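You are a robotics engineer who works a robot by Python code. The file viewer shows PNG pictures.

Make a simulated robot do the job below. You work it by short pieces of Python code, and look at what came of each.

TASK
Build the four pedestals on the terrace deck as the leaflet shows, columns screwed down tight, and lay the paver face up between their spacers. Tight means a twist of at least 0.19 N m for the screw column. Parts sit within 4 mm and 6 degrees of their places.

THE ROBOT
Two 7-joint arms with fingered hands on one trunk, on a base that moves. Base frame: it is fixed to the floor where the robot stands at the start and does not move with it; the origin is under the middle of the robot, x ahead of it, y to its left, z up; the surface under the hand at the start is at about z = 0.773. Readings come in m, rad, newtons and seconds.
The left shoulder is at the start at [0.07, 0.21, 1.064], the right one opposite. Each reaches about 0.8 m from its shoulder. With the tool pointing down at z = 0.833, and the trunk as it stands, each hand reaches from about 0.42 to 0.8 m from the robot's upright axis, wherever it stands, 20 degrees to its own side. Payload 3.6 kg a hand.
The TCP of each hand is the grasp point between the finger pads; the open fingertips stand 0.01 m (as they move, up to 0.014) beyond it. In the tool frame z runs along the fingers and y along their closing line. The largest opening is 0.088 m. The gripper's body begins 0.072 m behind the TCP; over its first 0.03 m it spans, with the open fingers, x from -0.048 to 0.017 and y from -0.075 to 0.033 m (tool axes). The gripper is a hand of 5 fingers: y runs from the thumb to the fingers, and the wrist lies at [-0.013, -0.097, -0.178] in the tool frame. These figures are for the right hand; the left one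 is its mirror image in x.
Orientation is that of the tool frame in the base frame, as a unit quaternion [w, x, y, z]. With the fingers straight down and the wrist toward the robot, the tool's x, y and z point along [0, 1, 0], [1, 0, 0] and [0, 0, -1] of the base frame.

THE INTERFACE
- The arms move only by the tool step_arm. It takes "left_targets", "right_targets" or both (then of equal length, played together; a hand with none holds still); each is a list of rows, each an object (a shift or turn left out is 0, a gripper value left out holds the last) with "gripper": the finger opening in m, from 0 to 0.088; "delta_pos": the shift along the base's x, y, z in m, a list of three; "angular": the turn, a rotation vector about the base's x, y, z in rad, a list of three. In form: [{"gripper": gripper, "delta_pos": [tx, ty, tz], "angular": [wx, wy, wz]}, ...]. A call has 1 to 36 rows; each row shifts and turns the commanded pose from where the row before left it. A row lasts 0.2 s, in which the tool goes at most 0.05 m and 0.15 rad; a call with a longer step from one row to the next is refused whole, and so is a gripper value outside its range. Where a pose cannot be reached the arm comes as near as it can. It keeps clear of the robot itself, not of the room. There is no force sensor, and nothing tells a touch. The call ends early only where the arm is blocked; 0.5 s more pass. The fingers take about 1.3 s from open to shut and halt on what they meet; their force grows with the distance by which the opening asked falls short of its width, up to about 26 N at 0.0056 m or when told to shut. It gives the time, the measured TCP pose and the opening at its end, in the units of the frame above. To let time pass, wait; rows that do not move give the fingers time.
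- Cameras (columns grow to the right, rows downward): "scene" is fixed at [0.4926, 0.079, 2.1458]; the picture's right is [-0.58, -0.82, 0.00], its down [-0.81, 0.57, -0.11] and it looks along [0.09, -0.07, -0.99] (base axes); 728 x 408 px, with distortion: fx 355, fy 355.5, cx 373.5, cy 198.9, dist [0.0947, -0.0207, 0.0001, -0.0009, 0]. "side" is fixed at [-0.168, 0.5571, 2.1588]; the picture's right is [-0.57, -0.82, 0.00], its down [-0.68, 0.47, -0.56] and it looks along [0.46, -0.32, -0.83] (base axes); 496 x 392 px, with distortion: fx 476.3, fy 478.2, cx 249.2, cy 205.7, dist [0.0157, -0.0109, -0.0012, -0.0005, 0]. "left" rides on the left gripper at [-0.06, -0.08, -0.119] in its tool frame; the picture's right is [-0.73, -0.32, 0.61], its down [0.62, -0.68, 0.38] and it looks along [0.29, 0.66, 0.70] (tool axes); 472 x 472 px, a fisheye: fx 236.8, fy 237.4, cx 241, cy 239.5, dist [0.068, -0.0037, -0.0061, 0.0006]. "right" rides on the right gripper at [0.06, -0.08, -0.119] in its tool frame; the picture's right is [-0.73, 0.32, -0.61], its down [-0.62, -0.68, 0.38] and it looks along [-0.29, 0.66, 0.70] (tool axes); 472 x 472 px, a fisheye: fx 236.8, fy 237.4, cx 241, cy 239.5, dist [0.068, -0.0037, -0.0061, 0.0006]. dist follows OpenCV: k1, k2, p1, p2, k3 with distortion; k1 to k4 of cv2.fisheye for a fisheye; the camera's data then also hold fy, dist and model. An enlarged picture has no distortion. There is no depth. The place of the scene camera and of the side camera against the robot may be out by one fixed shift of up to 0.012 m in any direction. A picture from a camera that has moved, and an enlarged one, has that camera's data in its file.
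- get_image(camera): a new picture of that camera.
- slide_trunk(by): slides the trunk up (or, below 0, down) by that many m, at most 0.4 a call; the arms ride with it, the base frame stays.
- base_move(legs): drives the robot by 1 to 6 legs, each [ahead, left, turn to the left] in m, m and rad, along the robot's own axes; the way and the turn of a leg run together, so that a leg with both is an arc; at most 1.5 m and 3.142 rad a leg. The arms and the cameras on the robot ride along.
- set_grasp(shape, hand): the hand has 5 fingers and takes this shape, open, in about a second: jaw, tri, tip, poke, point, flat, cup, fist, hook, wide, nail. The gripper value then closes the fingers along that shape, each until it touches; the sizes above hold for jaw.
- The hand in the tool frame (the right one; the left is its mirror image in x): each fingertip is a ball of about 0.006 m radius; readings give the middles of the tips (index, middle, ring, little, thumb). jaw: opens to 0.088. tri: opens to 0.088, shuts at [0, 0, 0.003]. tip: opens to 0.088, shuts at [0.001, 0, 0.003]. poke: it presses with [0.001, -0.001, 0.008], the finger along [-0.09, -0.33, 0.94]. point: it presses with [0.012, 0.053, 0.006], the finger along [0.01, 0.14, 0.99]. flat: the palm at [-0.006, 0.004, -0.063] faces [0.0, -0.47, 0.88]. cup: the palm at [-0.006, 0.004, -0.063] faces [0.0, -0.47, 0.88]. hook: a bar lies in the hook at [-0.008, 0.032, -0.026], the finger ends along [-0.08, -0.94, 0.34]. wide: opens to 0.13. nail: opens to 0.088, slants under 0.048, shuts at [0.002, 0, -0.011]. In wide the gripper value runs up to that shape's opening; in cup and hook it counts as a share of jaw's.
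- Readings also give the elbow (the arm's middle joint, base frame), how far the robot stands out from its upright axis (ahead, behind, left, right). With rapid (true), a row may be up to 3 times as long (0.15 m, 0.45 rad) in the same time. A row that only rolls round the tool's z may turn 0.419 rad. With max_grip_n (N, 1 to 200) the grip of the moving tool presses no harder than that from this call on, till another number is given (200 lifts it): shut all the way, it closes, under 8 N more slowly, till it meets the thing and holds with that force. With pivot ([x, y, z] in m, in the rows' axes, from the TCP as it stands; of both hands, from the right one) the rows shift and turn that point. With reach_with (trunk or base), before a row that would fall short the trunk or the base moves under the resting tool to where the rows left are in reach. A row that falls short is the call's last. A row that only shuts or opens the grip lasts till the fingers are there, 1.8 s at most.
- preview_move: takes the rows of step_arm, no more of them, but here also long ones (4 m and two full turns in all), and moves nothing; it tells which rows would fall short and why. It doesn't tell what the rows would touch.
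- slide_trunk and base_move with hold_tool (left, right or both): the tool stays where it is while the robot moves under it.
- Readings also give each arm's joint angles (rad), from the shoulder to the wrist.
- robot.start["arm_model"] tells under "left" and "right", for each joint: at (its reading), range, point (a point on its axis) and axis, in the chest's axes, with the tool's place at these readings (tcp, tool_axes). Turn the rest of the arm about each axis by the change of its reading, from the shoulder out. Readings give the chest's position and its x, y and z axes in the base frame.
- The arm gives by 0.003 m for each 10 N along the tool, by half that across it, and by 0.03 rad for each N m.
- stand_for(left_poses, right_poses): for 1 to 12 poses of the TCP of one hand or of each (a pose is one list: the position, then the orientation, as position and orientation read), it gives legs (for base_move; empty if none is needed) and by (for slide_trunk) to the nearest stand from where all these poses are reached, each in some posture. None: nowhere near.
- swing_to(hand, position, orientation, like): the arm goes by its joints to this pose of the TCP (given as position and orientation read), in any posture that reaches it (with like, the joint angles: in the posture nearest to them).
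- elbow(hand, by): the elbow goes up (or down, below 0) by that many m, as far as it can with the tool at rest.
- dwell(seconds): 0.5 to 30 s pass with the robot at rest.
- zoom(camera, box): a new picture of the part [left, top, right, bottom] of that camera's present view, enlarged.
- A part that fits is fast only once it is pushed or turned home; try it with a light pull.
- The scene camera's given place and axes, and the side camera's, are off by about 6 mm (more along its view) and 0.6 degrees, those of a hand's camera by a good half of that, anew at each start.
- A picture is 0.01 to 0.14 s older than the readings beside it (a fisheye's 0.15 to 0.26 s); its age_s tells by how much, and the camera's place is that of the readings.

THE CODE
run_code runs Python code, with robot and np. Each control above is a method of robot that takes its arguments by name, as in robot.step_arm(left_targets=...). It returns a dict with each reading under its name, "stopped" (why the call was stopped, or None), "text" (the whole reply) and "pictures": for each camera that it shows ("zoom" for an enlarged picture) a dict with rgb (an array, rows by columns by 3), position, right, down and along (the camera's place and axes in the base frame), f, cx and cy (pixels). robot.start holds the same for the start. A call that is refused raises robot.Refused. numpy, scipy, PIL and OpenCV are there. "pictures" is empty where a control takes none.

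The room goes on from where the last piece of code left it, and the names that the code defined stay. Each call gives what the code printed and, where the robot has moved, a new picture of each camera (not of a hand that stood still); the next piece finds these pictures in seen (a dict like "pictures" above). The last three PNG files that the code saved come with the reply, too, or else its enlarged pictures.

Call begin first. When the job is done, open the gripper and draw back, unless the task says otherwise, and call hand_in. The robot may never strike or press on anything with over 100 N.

Request:
begin()

```text
The code runs in /workdir/runs/start0.
clock: 0.0
left_position: [0.5583, 0.0086, 1.0965]
left_orientation: [-0.001, 0.706, 0.708, -0.001]
left_grip_width: 0.0878
left_shape: jaw
left_fingertips: [[-0.0053, 0.0495, 0.0013], [0.0089, 0.0505, 0.0032], [0.0233, 0.0491, 0.0002], [0.0359, 0.049, -0.0161], [0.0009, -0.0494, 0.0012]]
left_joint angles: [2.162, 0.307, -1.712, 1.477, 1.534, -1.41, 1.176]
left_elbow: [0.3202, 0.2768, 1.2294]
right_position: [0.3975, -0.3852, 1.026]
right_orientation: [-0.002, 0.707, 0.707, 0.0]
right_grip_width: 0.0876
right_shape: jaw
right_fingertips: [[0.0053, 0.0491, 0.0022], [-0.0091, 0.0502, 0.0033], [-0.0225, 0.0499, -0.0008], [-0.0357, 0.0485, -0.016], [0.0002, -0.0503, 0.0011]]
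right_joint angles: [0.6, 2.021, -0.337, 2.185, 1.759, -1.012, 0.494]
right_elbow: [0.0199, -0.4909, 1.1826]
trunk travel left (down, up): [-0.6, 0.34]
robot x, y, heading: [-0.0012, 0.0018, 0.004]
stands out: [0.623, 0.267, 0.341, 0.566]
chest position: [0.0004, 0.0004, 1.0637]
chest axes: [[1.0, 0.0, -0.0011], [0.0, 1.0, 0.0007], [0.0011, -0.0007, 1.0]]
at 0 s; pictures: scene, right, left, side
```

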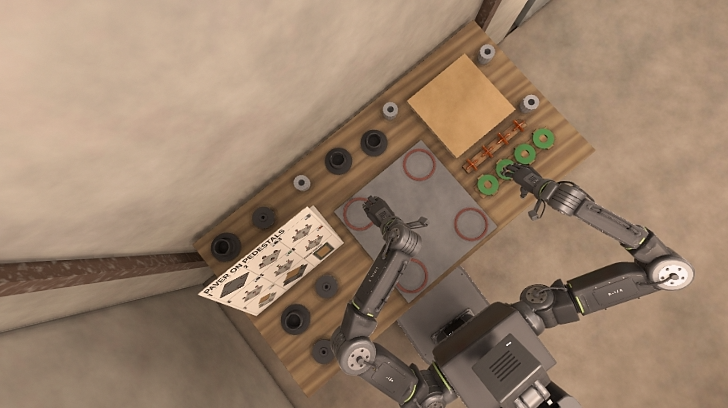

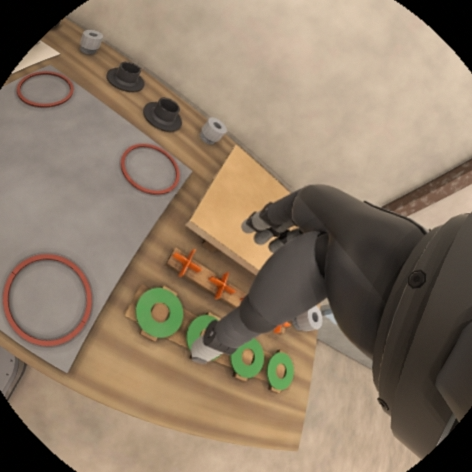

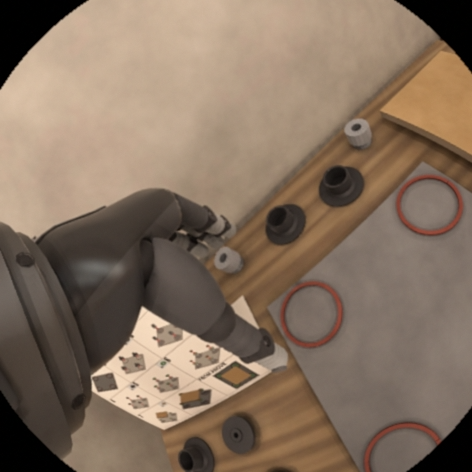

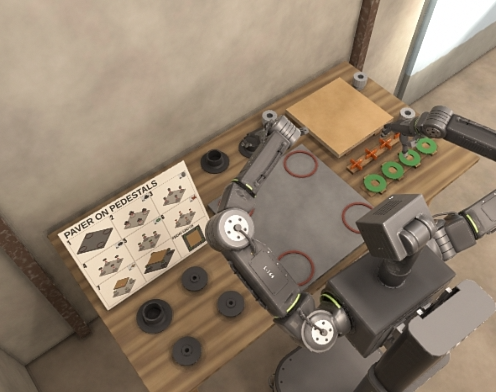

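```python
from PIL import Image
import time
print(robot.start.keys())
r=robot.zoom(camera='side',box=[50,150,220,320])
print(r['text'])
print({k:(v if k!='rgb' else v.shape) for k,v in r['pictures']['zoom'].items()})
print(robot.start['arm_model'])
```

```text
dict_keys(['stopped', 'text', 'clock', 'left_position', 'left_orientation', 'left_grip_width', 'left_shape', 'left_fingertips', 'left_joint angles', 'left_elbow', 'right_position', 'right_orientation', 'right_grip_width', 'right_shape', 'right_fingertips', 'right_joint angles', 'right_elbow', 'trunk travel left (down, up)', 'robot x, y, heading', 'stands out', 'chest position', 'chest axes', 'pictures', 'arm_model'])
2.29 times; it has an f, cx and cy of its own
{'position': array([-0.168 ,  0.5571,  2.1588]), 'right': array([-0.5684, -0.8227,  0.    ]), 'down': array([-0.6834,  0.4721, -0.5568]), 'along': array([ 0.4581, -0.3165, -0.8306]), 'f': 1091.9, 'cx': 509.1, 'cy': 126.9, 'age_s': 0.088, 'rgb': (388, 496, 3)}
{'left': {'at': [2.16229, 0.30753, -1.71182, 1.47568, 1.53362, -1.41005, 1.17548], 'range': [[-1.15192, 2.96706], [-0.40143, 2.56563], [-2.56563, 2.56563], [0.03491, 2.51327], [-2.86234, 2.86234], [-1.41372, 1.41372], [-3.00197, 3.00197]], 'point': [[0.0688, 0.1431, -0.0001], [0.0688, 0.2111, -0.0001], [0.1415, 0.239, 0.0489], [0.3208, 0.2766, 0.1646], [0.3802, 0.2031, 0.1894], [0.4595, 0.0228, 0.2096], [0.4927, 0.0228, 0.1657]], 'axis': [[0.0, -1.0, 0.0007], [-0.5586, 0.0006, 0.8294], [-0.7905, -0.3031, -0.5322], [0.5177, 0.1334, -0.8451], [-0.4007, 0.9105, -0.1018], [-0.7362, -0.3861, -0.5559], [-0.6025, -0.0001, 0.7981]], 'slides': [False, False, False, False, False, False, False], 'tcp': [0.5566, 0.0102, 0.0318], 'tool_axes': [[-0.001, 1.0, -0.0006], [1.0, 0.001, 0.0009], [0.0009, -0.0006, -1.0]]},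 'right': {'at': [0.60022, 2.02144, -0.33755, 2.18602, 1.75894, -1.01281, 0.49375], 'range': [[-1.15192, 2.96706], [-0.40143, 2.56563], [-2.56563, 2.56563], [0.03491, 2.51327], [-2.86234, 2.86234], [-1.41372, 1.41372], [-3.00197, 3.00197]], 'point': [[0.0688, -0.1416, 0.0001], [0.0688, -0.2095, 0.0002], [0.0461, -0.2923, 0.0333], [0.0208, -0.4898, 0.119], [0.1161, -0.4761, 0.1349], [0.2974, -0.3966, 0.1404], [0.3305, -0.3966, 0.0965]], 'axis': [[0.0, -1.0, 0.0007], [-0.8246, -0.0004, -0.5657], [-0.2464, -0.8999, 0.3599], [-0.2073, 0.4117, 0.8874], [0.9154, 0.4017, 0.0275], [0.3778, -0.8806, 0.2861], [0.6027, -0.0007, -0.798]], 'slides': [False, False, False, False, False, False, False], 'tcp': [0.3945, -0.3841, -0.0374], 'tool_axes': [[0.0005, 1.0, -0.0005], [1.0, -0.0005, 0.0011], [0.0011, -0.0005, -1.0]]}}
at 0 s; pictures: 002_zoom.png
```

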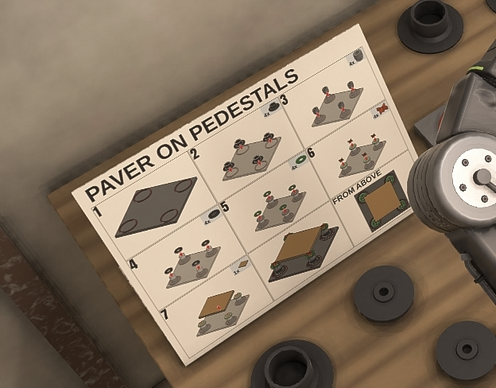

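```python
def save(p,name,scale=1):
    im=Image.fromarray(np.asarray(p['rgb'] if isinstance(p,dict) else p).astype(np.uint8))
    if scale!=1: im=im.resize((int(im.width*scale),int(im.height*scale)),Image.LANCZOS)
    im.save(name)
def Z(cam,box):
    return robot.zoom(camera=cam,box=[int(b) for b in box])['pictures']['zoom']
a=Z('side',[115,170,195,235]); save(a,'a.png',2)
a=Z('side',[75,215,155,280]); save(a,'b.png',2)
a=Z('side',[130,205,210,270]); save(a,'c.png',2)
```

```text
at 0 s; pictures: a.png, b.png, c.png
```

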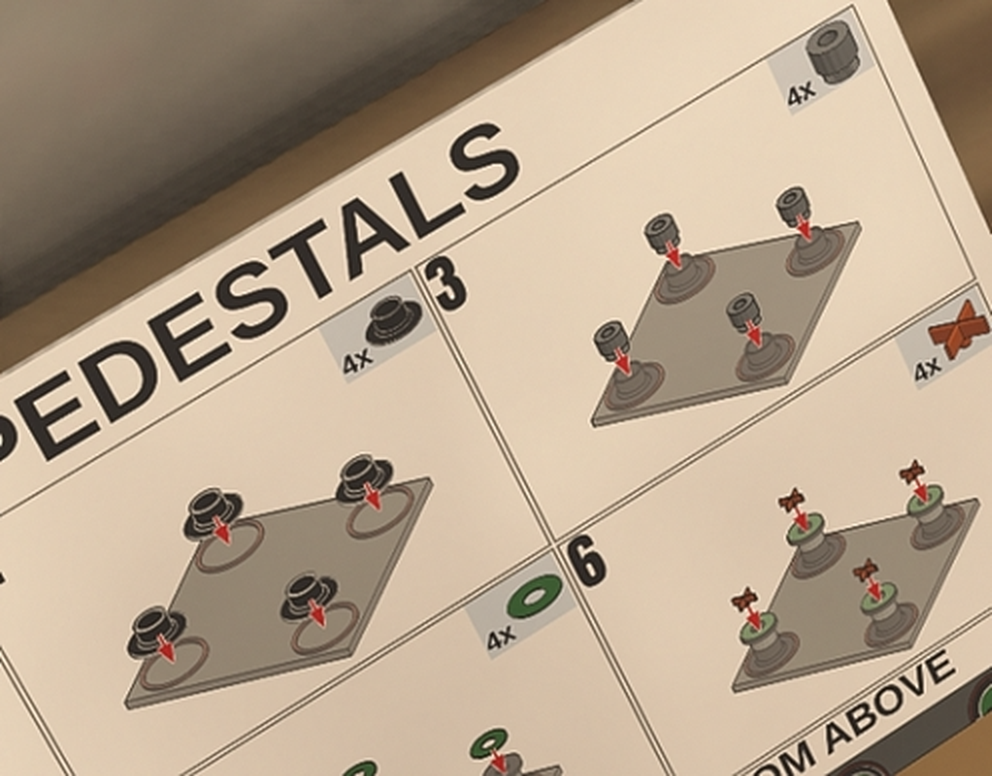

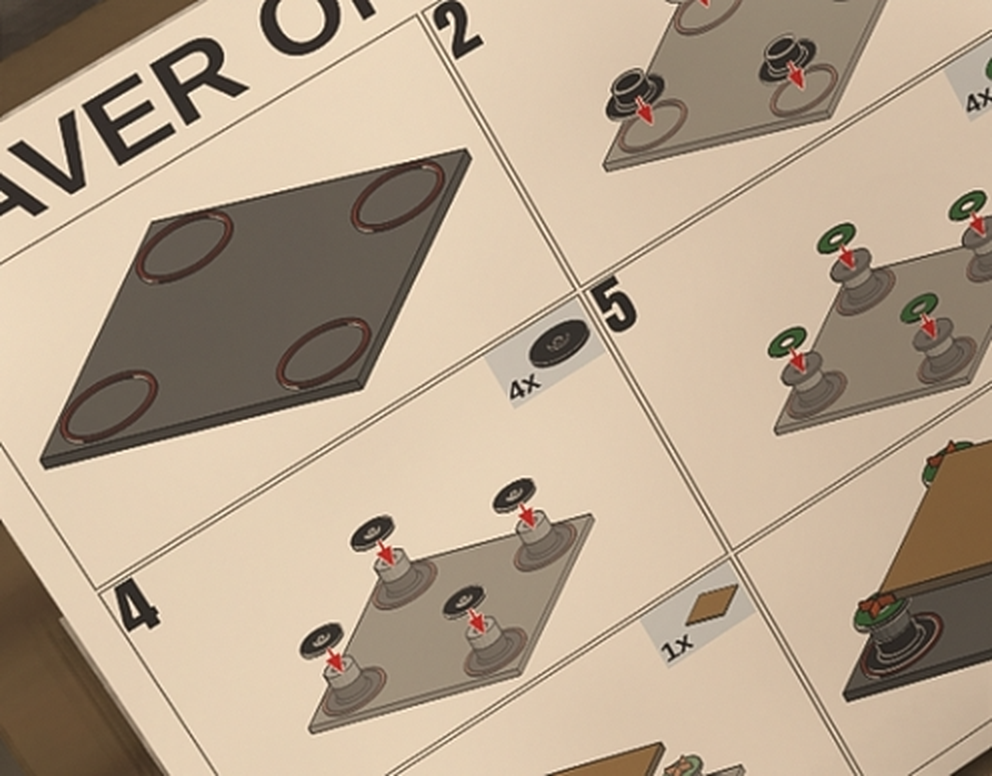

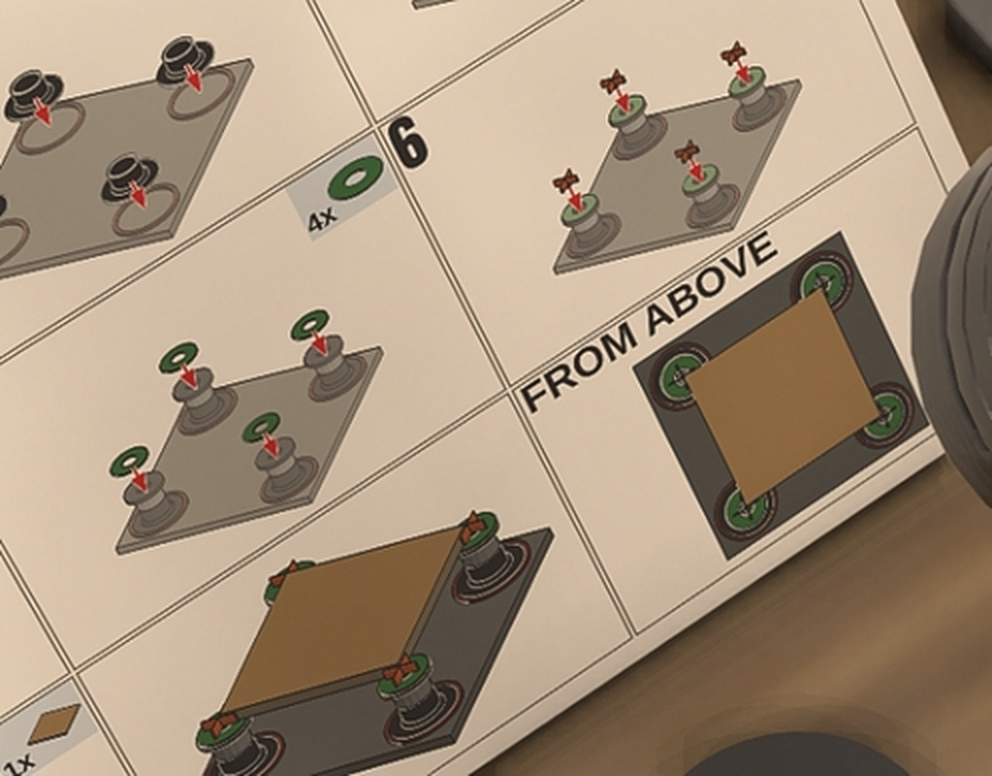

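```python
a=Z('scene',[440,100,580,210]); save(a,'a.png',2)
a=Z('scene',[280,90,420,210]); save(a,'b.png',2)
a=Z('scene',[190,190,360,390]); save(a,'c.png',2)
```

```text
at 0 s; pictures: a.png, b.png, c.png
```

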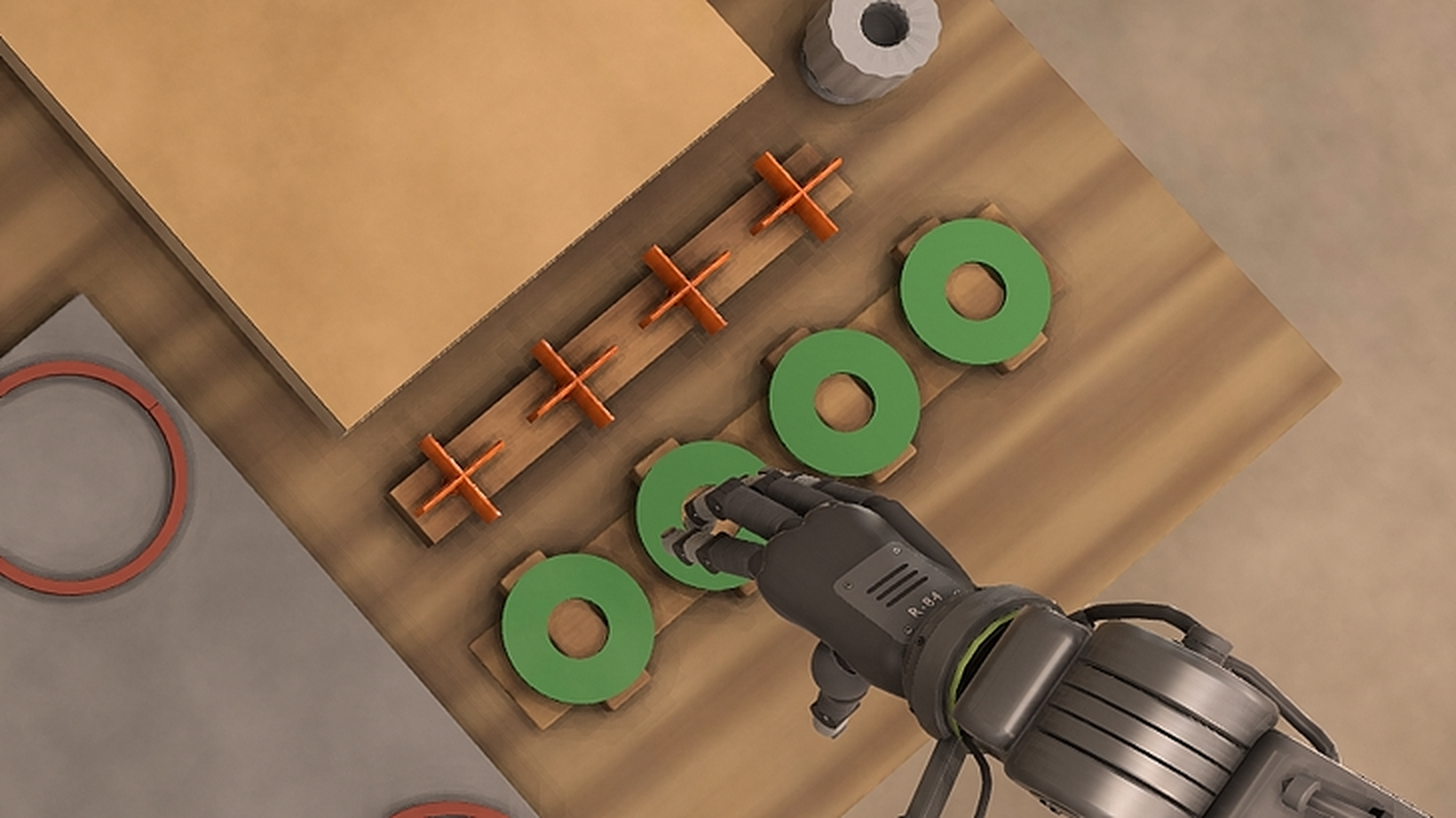

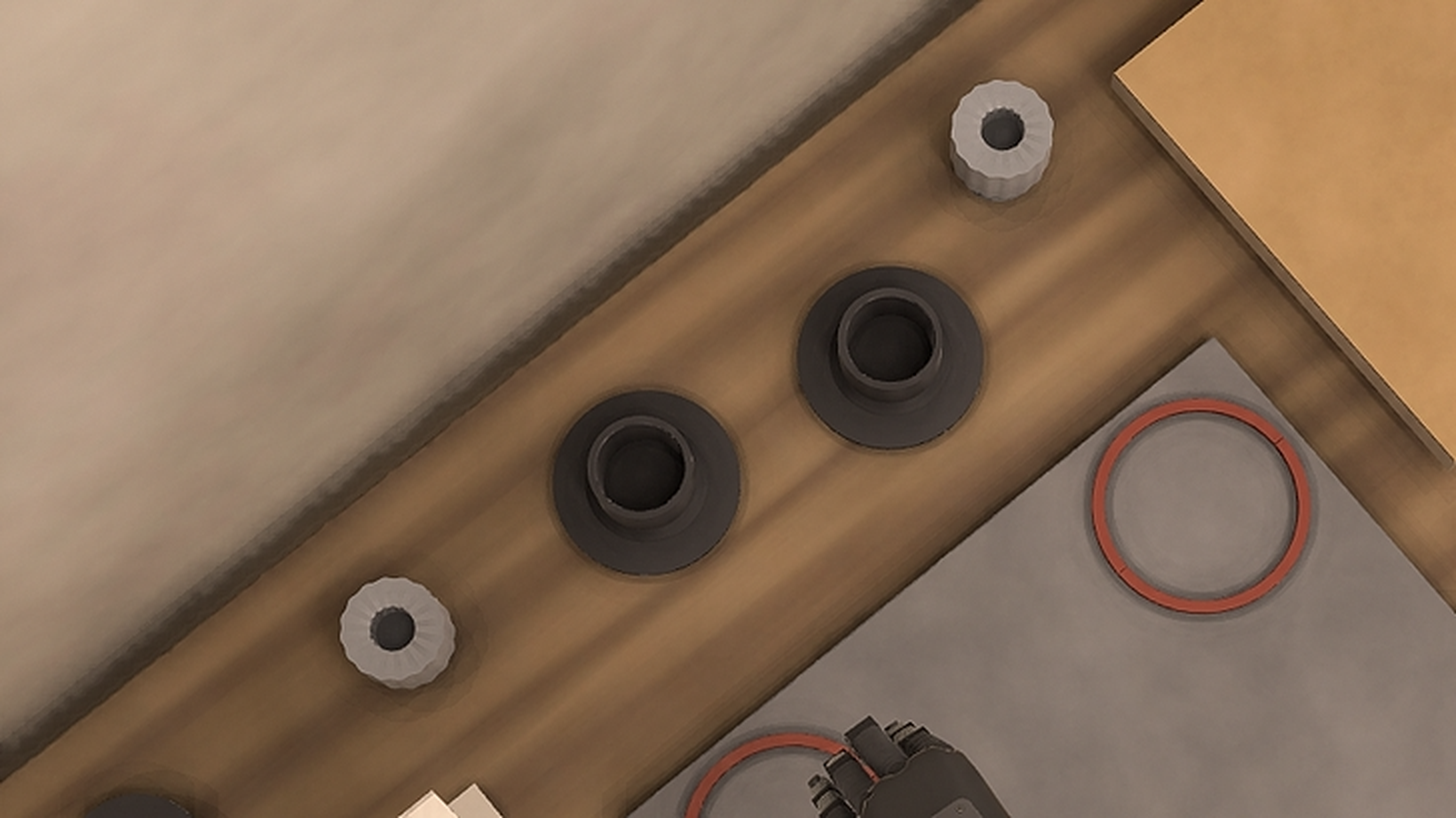

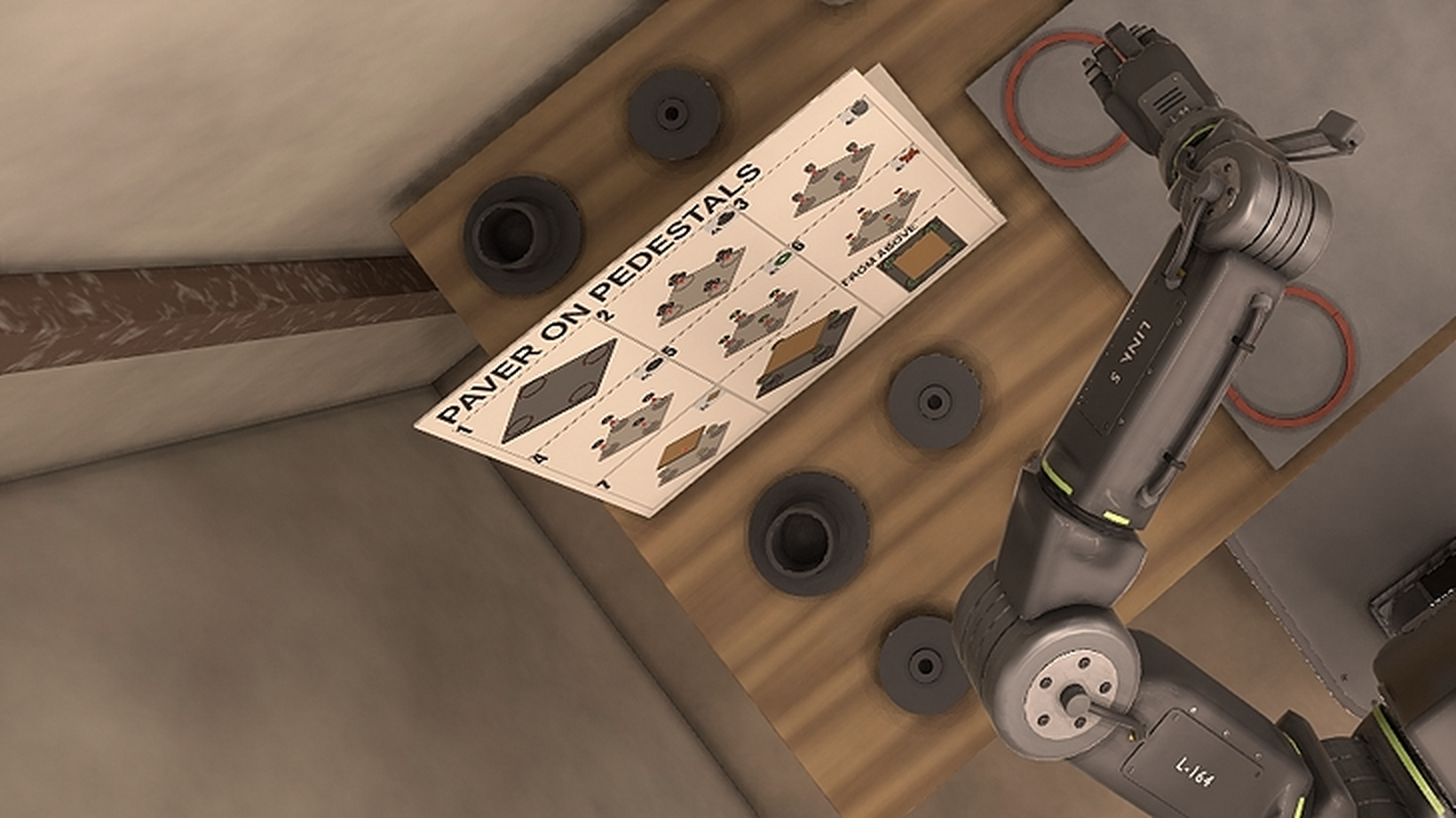

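```python
a=Z('right',[110,220,330,420]); save(a,'a.png',2)
a=Z('right',[60,10,260,170]); save(a,'b.png',2)
a=Z('left',[200,100,400,290]); save(a,'c.png',2)
```

```text
at 0 s; pictures: a.png, b.png, c.png
```

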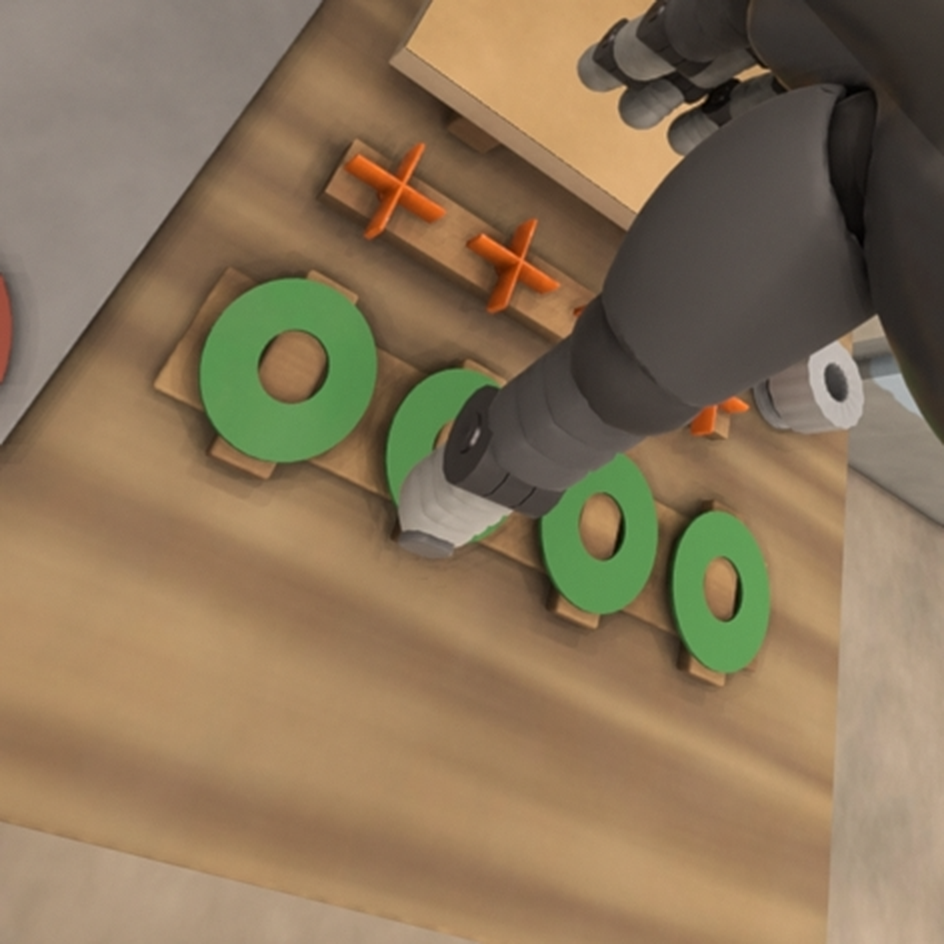

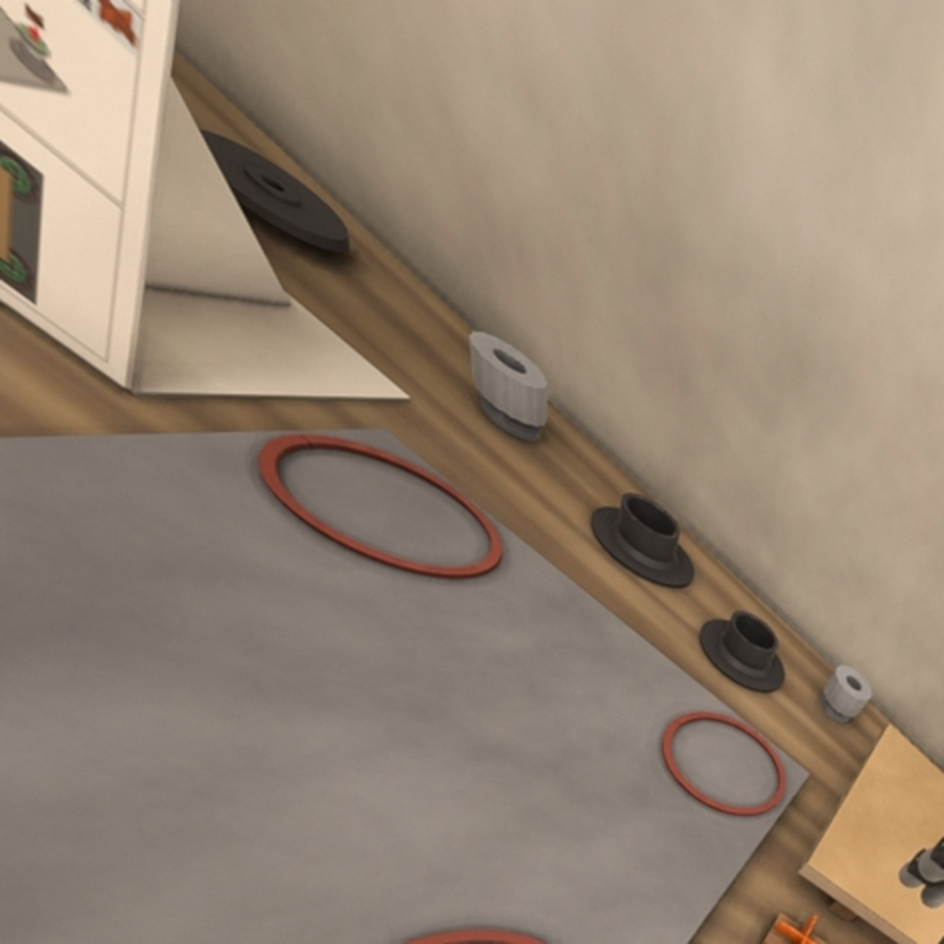

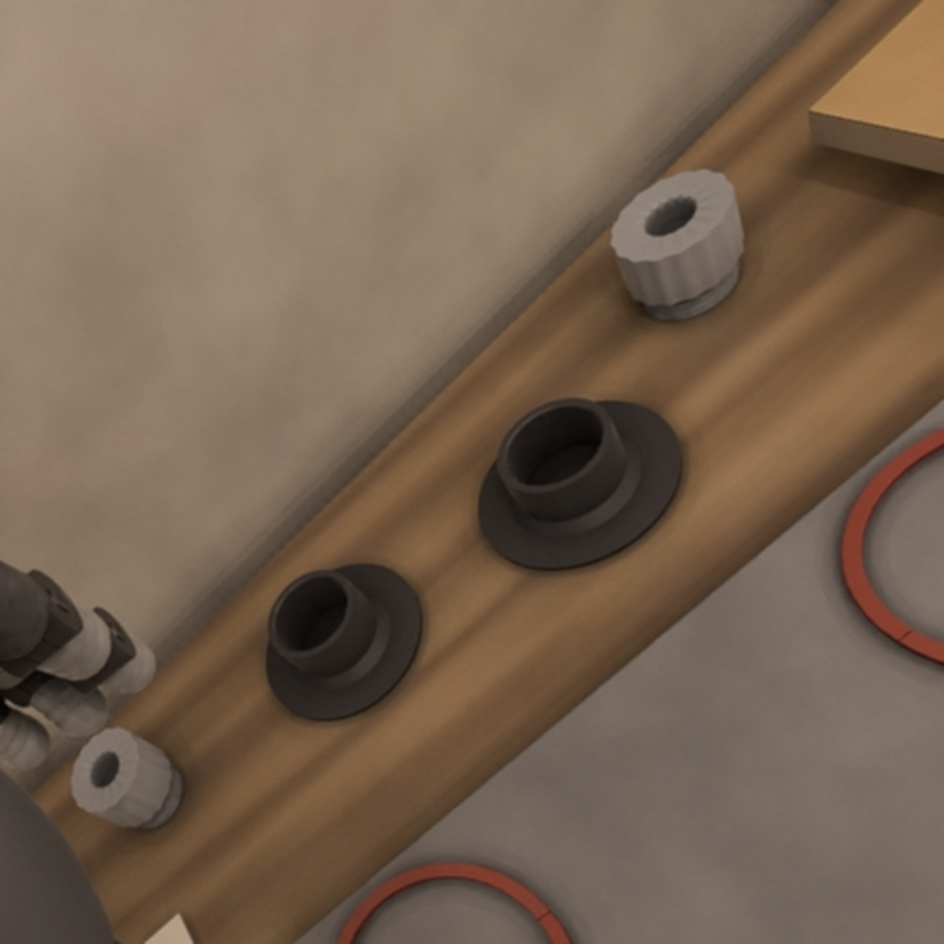

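```python
lib = r'''
import numpy as np, cv2
from PIL import Image, ImageDraw
from scipy.spatial.transform import Rotation as Rot
np.set_printoptions(precision=4,suppress=True,linewidth=150)
def camR(p):
    R=np.array([p['right'],p['down'],p['along']],float)
    u,s,vt=np.linalg.svd(R); return u@vt
def proj(p,P):
    P=np.atleast_2d(np.asarray(P,float))
    X=(P-np.asarray(p['position']))@camR(p).T
    fx=p['f']; fy=p.get('fy',fx); d=p.get('dist'); m=p.get('model')
    if d is not None and len(d)==4:
        r=np.hypot(X[:,0],X[:,1])+1e-12; th=np.arctan2(r,X[:,2])
        td=th*(1+d[0]*th**2+d[1]*th**4+d[2]*th**6+d[3]*th**8)
        x=X[:,0]/r*td; y=X[:,1]/r*td
    else:
        x=X[:,0]/X[:,2]; y=X[:,1]/X[:,2]
        if d is not None:
            r2=x*x+y*y; k=1+d[0]*r2+d[1]*r2**2+d[4]*r2**3
            x,y=x*k+2*d[2]*x*y+d[3]*(r2+2*x*x), y*k+d[2]*(r2+2*y*y)+2*d[3]*x*y
    return np.c_[fx*x+p['cx'],fy*y+p['cy']]
def ray(p,uv):
    uv=np.atleast_2d(np.asarray(uv,float))
    fx=p['f']; fy=p.get('fy',fx); d=p.get('dist')
    x=(uv[:,0]-p['cx'])/fx; y=(uv[:,1]-p['cy'])/fy
    if d is not None and len(d)==4:
        td=np.hypot(x,y)+1e-12; th=td.copy()
        for i in range(20): th=td/(1+d[0]*th**2+d[1]*th**4+d[2]*th**6+d[3]*th**8)
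        D=np.c_[x/td*np.sin(th),y/td*np.sin(th),np.cos(th)]
    else:
        if d is not None:
            x0,y0=x.copy(),y.copy()
            for i in range(20):
                r2=x*x+y*y; k=1+d[0]*r2+d[1]*r2**2+d[4]*r2**3
                x,y=(x0-2*d[2]*x*y-d[3]*(r2+2*x*x))/k,(y0-d[2]*(r2+2*y*y)-2*d[3]*x*y)/k
        D=np.c_[x,y,np.ones_like(x)]
    D=D@camR(p); return D/np.linalg.norm(D,axis=1,keepdims=True)
def atz(p,uv,z):
    D=ray(p,uv); o=np.asarray(p['position']); return o+D*((z-o[2])/D[:,2])[:,None]
def tri(obs):
    A=np.zeros((3,3)); b=np.zeros(3)
    for p,uv in obs:
        d=ray(p,uv)[0]; M=np.eye(3)-np.outer(d,d); A+=M; b+=M@np.asarray(p['position'])
    X=np.linalg.solve(A,b)
    return X,[float(np.linalg.norm(np.cross(X-np.asarray(p['position']),ray(p,uv)[0]))) for p,uv in obs]
def ortho(p,z,xr,yr,res,grid=None):
    xs=np.arange(xr[1],xr[0],-res); ys=np.arange(yr[1],yr[0],-res)
    Y,X=np.meshgrid(ys,xs); uv=proj(p,np.c_[X.ravel(),Y.ravel(),np.full(X.size,z)]).astype(np.float32)
    im=cv2.remap(np.asarray(p['rgb']).astype(np.uint8),uv[:,0].reshape(X.shape),uv[:,1].reshape(X.shape),cv2.INTER_CUBIC)
    if grid:
        im=im.copy()
        for x in np.arange(np.ceil(xr[0]/grid)*grid,xr[1],grid):
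            r=int(round((xr[1]-x)/res)); 
            if 0<=r<im.shape[0]: im[r,::3]=(0,255,255); cv2.putText(im,'%.3g'%x,(0,r-2),0,0.4,(255,255,0),1)
        for y in np.arange(np.ceil(yr[0]/grid)*grid,yr[1],grid):
            c=int(round((yr[1]-y)/res)); 
            if 0<=c<im.shape[1]: im[::3,c]=(0,255,255); cv2.putText(im,'%.3g'%(round(y,4)),(c+2,10),0,0.4,(255,255,0),1)
    return im
'''
open('lib.py','w').write(lib); exec(lib)
S0=robot.start['pictures']
for k,v in S0.items(): print(k,{a:b for a,b in v.items() if a!='rgb'})
zz=Z('scene',[180,0,620,408]); print(zz['rgb'].shape, zz['f'])
# mosaic of zooms
def mosaic(cam,z,xr,yr,res,tile=0.22,grid=0.1):
    p=robot.get_image(camera=cam)['pictures'][cam]
    out=ortho(p,z,xr,yr,res)
    H,W=out.shape[:2]; n=int(tile/res)
    for r in range(0,H,n):
        for c in range(0,W,n):
            x1=xr[1]-r*res; y1=yr[1]-c*res
            uv=proj(p,[[x1,y1,z],[x1-tile,y1,z],[x1,y1-tile,z],[x1-tile,y1-tile,z]])
            b=np.r_[uv.min(0)-3,uv.max(0)+3]; b=np.clip(b,0,[p['rgb'].shape[1]-1,p['rgb'].shape[0]-1]*2)
            try: q=Z(cam,b)
            except Exception as e: continue
            t=ortho(q,z,[x1-tile-res,x1],[y1-tile-res,y1],res)[:n,:n]
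            t=t[:H-r,:W-c]; out[r:r+t.shape[0],c:c+t.shape[1]]=t
    if grid:
        for x in np.arange(np.ceil(xr[0]/grid)*grid,xr[1],grid):
            r=int(round((xr[1]-x)/res)); 
            if 0<=r<H: out[r,::4]=(0,255,255); cv2.putText(out,'%.3g'%x,(0,r-2),0,0.5,(255,255,0),1)
        for y in np.arange(np.ceil(yr[0]/grid)*grid,yr[1],grid):
            c=int(round((yr[1]-y)/res)); 
            if 0<=c<W: out[::4,c]=(0,255,255); cv2.putText(out,'%.3g'%round(y,4),(c+2,12),0,0.5,(255,255,0),1)
    return out
m=mosaic('scene',0.773,[0.2,1.0],[-0.8,0.7],0.001,tile=0.3); save(m,'a.png')
```

```text
scene {'position': array([0.4926, 0.079 , 2.1458]), 'right': array([-0.5784, -0.8158,  0.    ]), 'down': array([-0.8104,  0.5745, -0.1148]), 'along': array([ 0.0937, -0.0664, -0.9934]), 'f': 355.0, 'cx': 373.5, 'cy': 198.9, 'fy': 355.5, 'dist': array([ 0.0947, -0.0207,  0.0001, -0.0009,  0.    ]), 'model': 'radial', 'age_s': 0.093}
right {'position': array([ 0.3168, -0.3248,  1.1458]), 'right': array([ 0.3251, -0.7254,  0.6067]), 'down': array([-0.6816, -0.6244, -0.3815]), 'along': array([ 0.6555, -0.2896, -0.6974]), 'f': 236.8, 'cx': 241.0, 'cy': 239.5, 'fy': 237.4, 'dist': array([ 0.068 , -0.0037, -0.0061,  0.0006]), 'model': 'fisheye', 'age_s': 0.195}
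left {'position': array([ 0.4794, -0.0526,  1.2142]), 'right': array([-0.3225, -0.7256, -0.6079]), 'down': array([-0.6819,  0.6234, -0.3823]), 'along': array([ 0.6564,  0.2913, -0.6959]), 'f': 236.8, 'cx': 241.0, 'cy': 239.5, 'fy': 237.4, 'dist': array([ 0.068 , -0.0037, -0.0061,  0.0006]), 'model': 'fisheye', 'age_s': 0.218}
side {'position': array([-0.168 ,  0.5571,  2.1588]), 'right': array([-0.5684, -0.8227,  0.    ]), 'down': array([-0.6834,  0.4721, -0.5568]), 'along': array([ 0.4581, -0.3165, -0.8306]), 'f': 476.3, 'cx': 249.2, 'cy': 205.7, 'fy': 478.2, 'dist': array([ 0.0157, -0.0109, -0.0012, -0.0005,  0.    ]), 'model': 'radial', 'age_s': 0.088}
(409, 728, 3) 366.0
at 0 s; pictures: a.png
```

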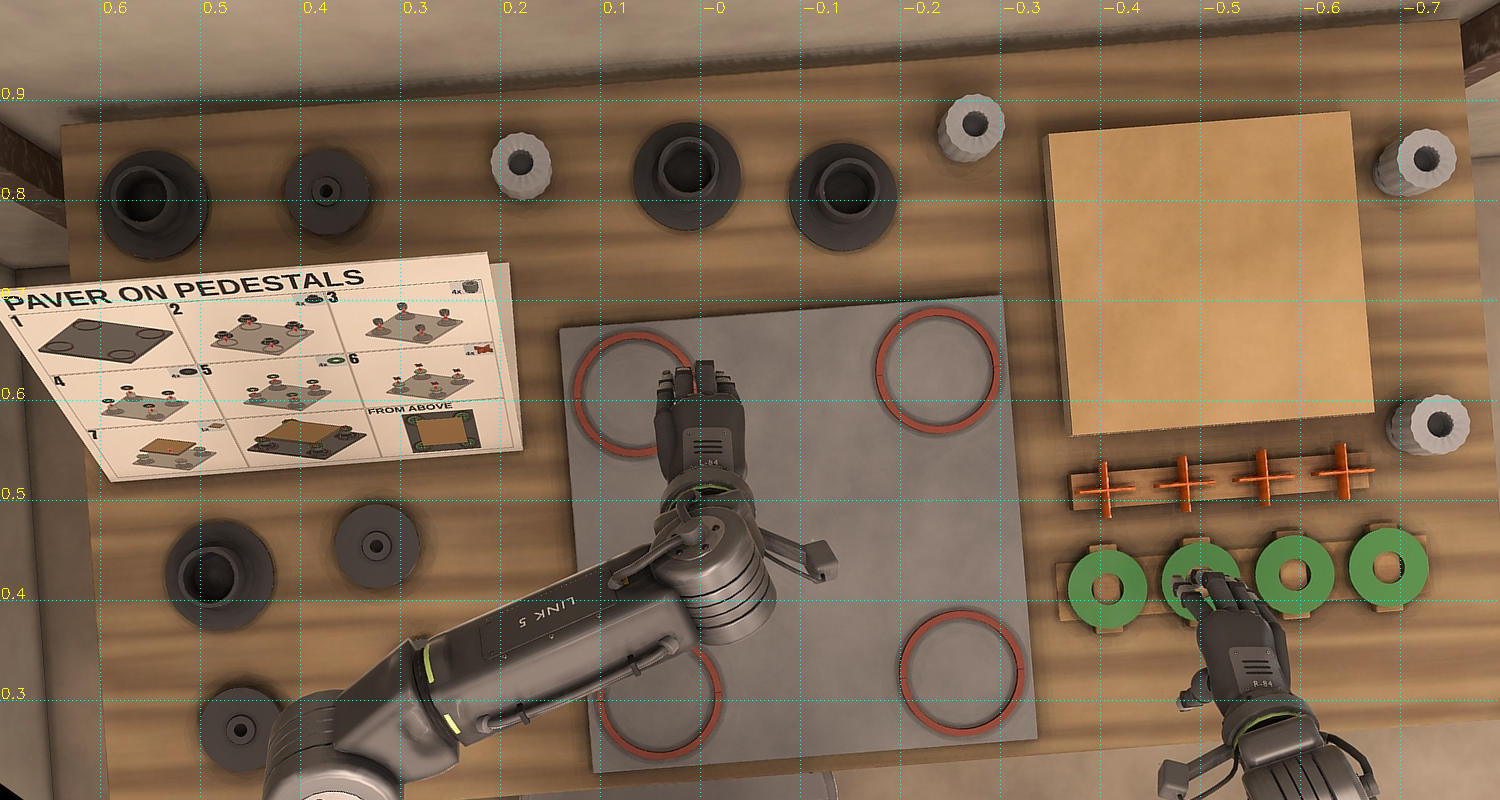

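```python
lib2 = r'''
from scipy.optimize import least_squares
R0=np.array([[0,1,0],[1,0,0],[0,0,-1.]]).T
def Rz(a): return Rot.from_rotvec([0,0,a]).as_matrix()
def Rv(v): return Rot.from_rotvec(v).as_matrix()
def lg(R): return Rot.from_matrix(R).as_rotvec()
def Rd(yaw_deg,pitch_deg=0,roll_deg=0):
    # pitch>0: fingers point forward (away from wrist)
    return Rz(np.radians(yaw_deg))@Rv([0,-np.radians(pitch_deg),0])@Rv([np.radians(roll_deg),0,0])@R0
def q2R(q): return Rot.from_quat([q[1],q[2],q[3],q[0]]).as_matrix()
def R2q(R):
    q=Rot.from_matrix(R).as_quat(); return [float(q[3]),float(q[0]),float(q[1]),float(q[2])]
def yawof(R): return np.degrees(np.arctan2(R[1,1],R[0,1]))
AM=robot.start['arm_model']
def fk(h,q,full=False):
    m=AM[h]; R=np.eye(3); t=np.zeros(3); pts=[]; axs=[]
    for i in range(7):
        a=np.array(m['axis'][i]); a=a/np.linalg.norm(a); p=np.array(m['point'][i])
        pts.append(R@p+t); axs.append(R@a)
        Ri=Rv(a*(q[i]-m['at'][i])); t=t+R@(p-Ri@p); R=R@Ri
    T=np.array(m['tool_axes']).T; u,s,vt=np.linalg.svd(T); T=u@vt
    P=R@np.array(m['tcp'])+t
    if full: return P,R@T,np.array(pts),np.array(axs)
    return P,R@T
def ik(h,P,R,q0,iters=60,margin=0.02):
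    rg=np.array(AM[h]['range']); q=np.clip(np.array(q0,float),rg[:,0]+margin,rg[:,1]-margin)
    for k in range(iters):
        p,r,pts,axs=fk(h,q,True)
        e=np.r_[P-p,0.3*lg(R@r.T)]
        if np.linalg.norm(e)<1e-4: break
        J=np.r_[np.cross(axs,p-pts).T,0.3*axs.T]
        for it in range(3):
            dq=J.T@np.linalg.solve(J@J.T+1e-4*np.eye(6),e)
            bad=((q+dq*1e-3<rg[:,0]+margin)|(q+dq*1e-3>rg[:,1]-margin))&(np.abs(J).sum(0)>0)
            if not bad.any(): break
            J[:,bad]=0
        dq*=min(1,0.4/(np.abs(dq).max()+1e-9))
        q=np.clip(q+dq,rg[:,0]+margin,rg[:,1]-margin)
    return q,np.linalg.norm(e)
ST=dict(robot.start) if 'ST' not in globals() else ST
def upd(r):
    for k,v in r.items():
        if k!='pictures': ST[k]=v
    if r.get('stopped'): print('!!STOPPED:',r['stopped'])
    return r
def meas(h): return np.array(ST[h+'_position'],float),q2R(ST[h+'_orientation'])
def show(hs=('left','right')):
    for h in hs:
        P,R=meas(h); print(h,'pos',P,'yaw %.1f'%yawof(R),'z',R[:,2],'grip',ST[h+'_grip_width'],'q',np.round(ST[h+'_joint angles'],2),'elb',np.round(ST[h+'_elbow'],3))
    print('base',ST['robot x, y, heading'],'chest',ST['chest position'],'t',ST['clock'])
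'''
open('lib2.py','w').write(lib2); exec(lib2)
for h in ['left','right']:
    P,R=fk(h,ST[h+'_joint angles']); print(P+ST['chest position'],meas(h)[0]); print(R)
# leaflet corners, deck corners, paver corners
sc=S0['scene']; sd=S0['side']
for nm,a,b in [('leafTL',(197.5,295),(54.5,233)),('leafTR',(306,207),(184,159)),('leafBL',(257,316),(108,308)),('leafBR',(343,242),(215,244))]:
    print(nm,tri([(sc,a),(sd,b)]))
a=Z('side',[270,50,450,220]); save(a,'a.png',2)
a=Z('side',[110,240,270,380]); save(a,'b.png',2)
a=Z('side',[80,240,160,310]); save(a,'c.png',2)
```

```text
[0.5566 0.0102 1.095 ] [0.5583 0.0086 1.0965]
[[ 0.0001  1.      0.0001]
 [ 1.     -0.0001  0.    ]
 [ 0.      0.0001 -1.    ]]
[ 0.3953 -0.3838  1.0266] [ 0.3975 -0.3852  1.026 ]
[[ 0.0009  1.      0.0025]
 [ 1.     -0.0009  0.0004]
 [ 0.0005  0.0025 -1.    ]]
leafTL (array([0.6721, 0.6087, 1.0335]), [0.010764228654897838, 0.010764228654897842])
leafTR (array([0.7   , 0.1939, 1.0378]), [0.0028982710415251154, 0.002898271041524976])
leafBL (array([0.5209, 0.5907, 0.7848]), [0.00846755100302314, 0.008467551003023127])
leafBR (array([0.561 , 0.1887, 0.7136]), [0.007193201535175592, 0.007193201535175625])
at 0 s; pictures: a.png, b.png, c.png
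```

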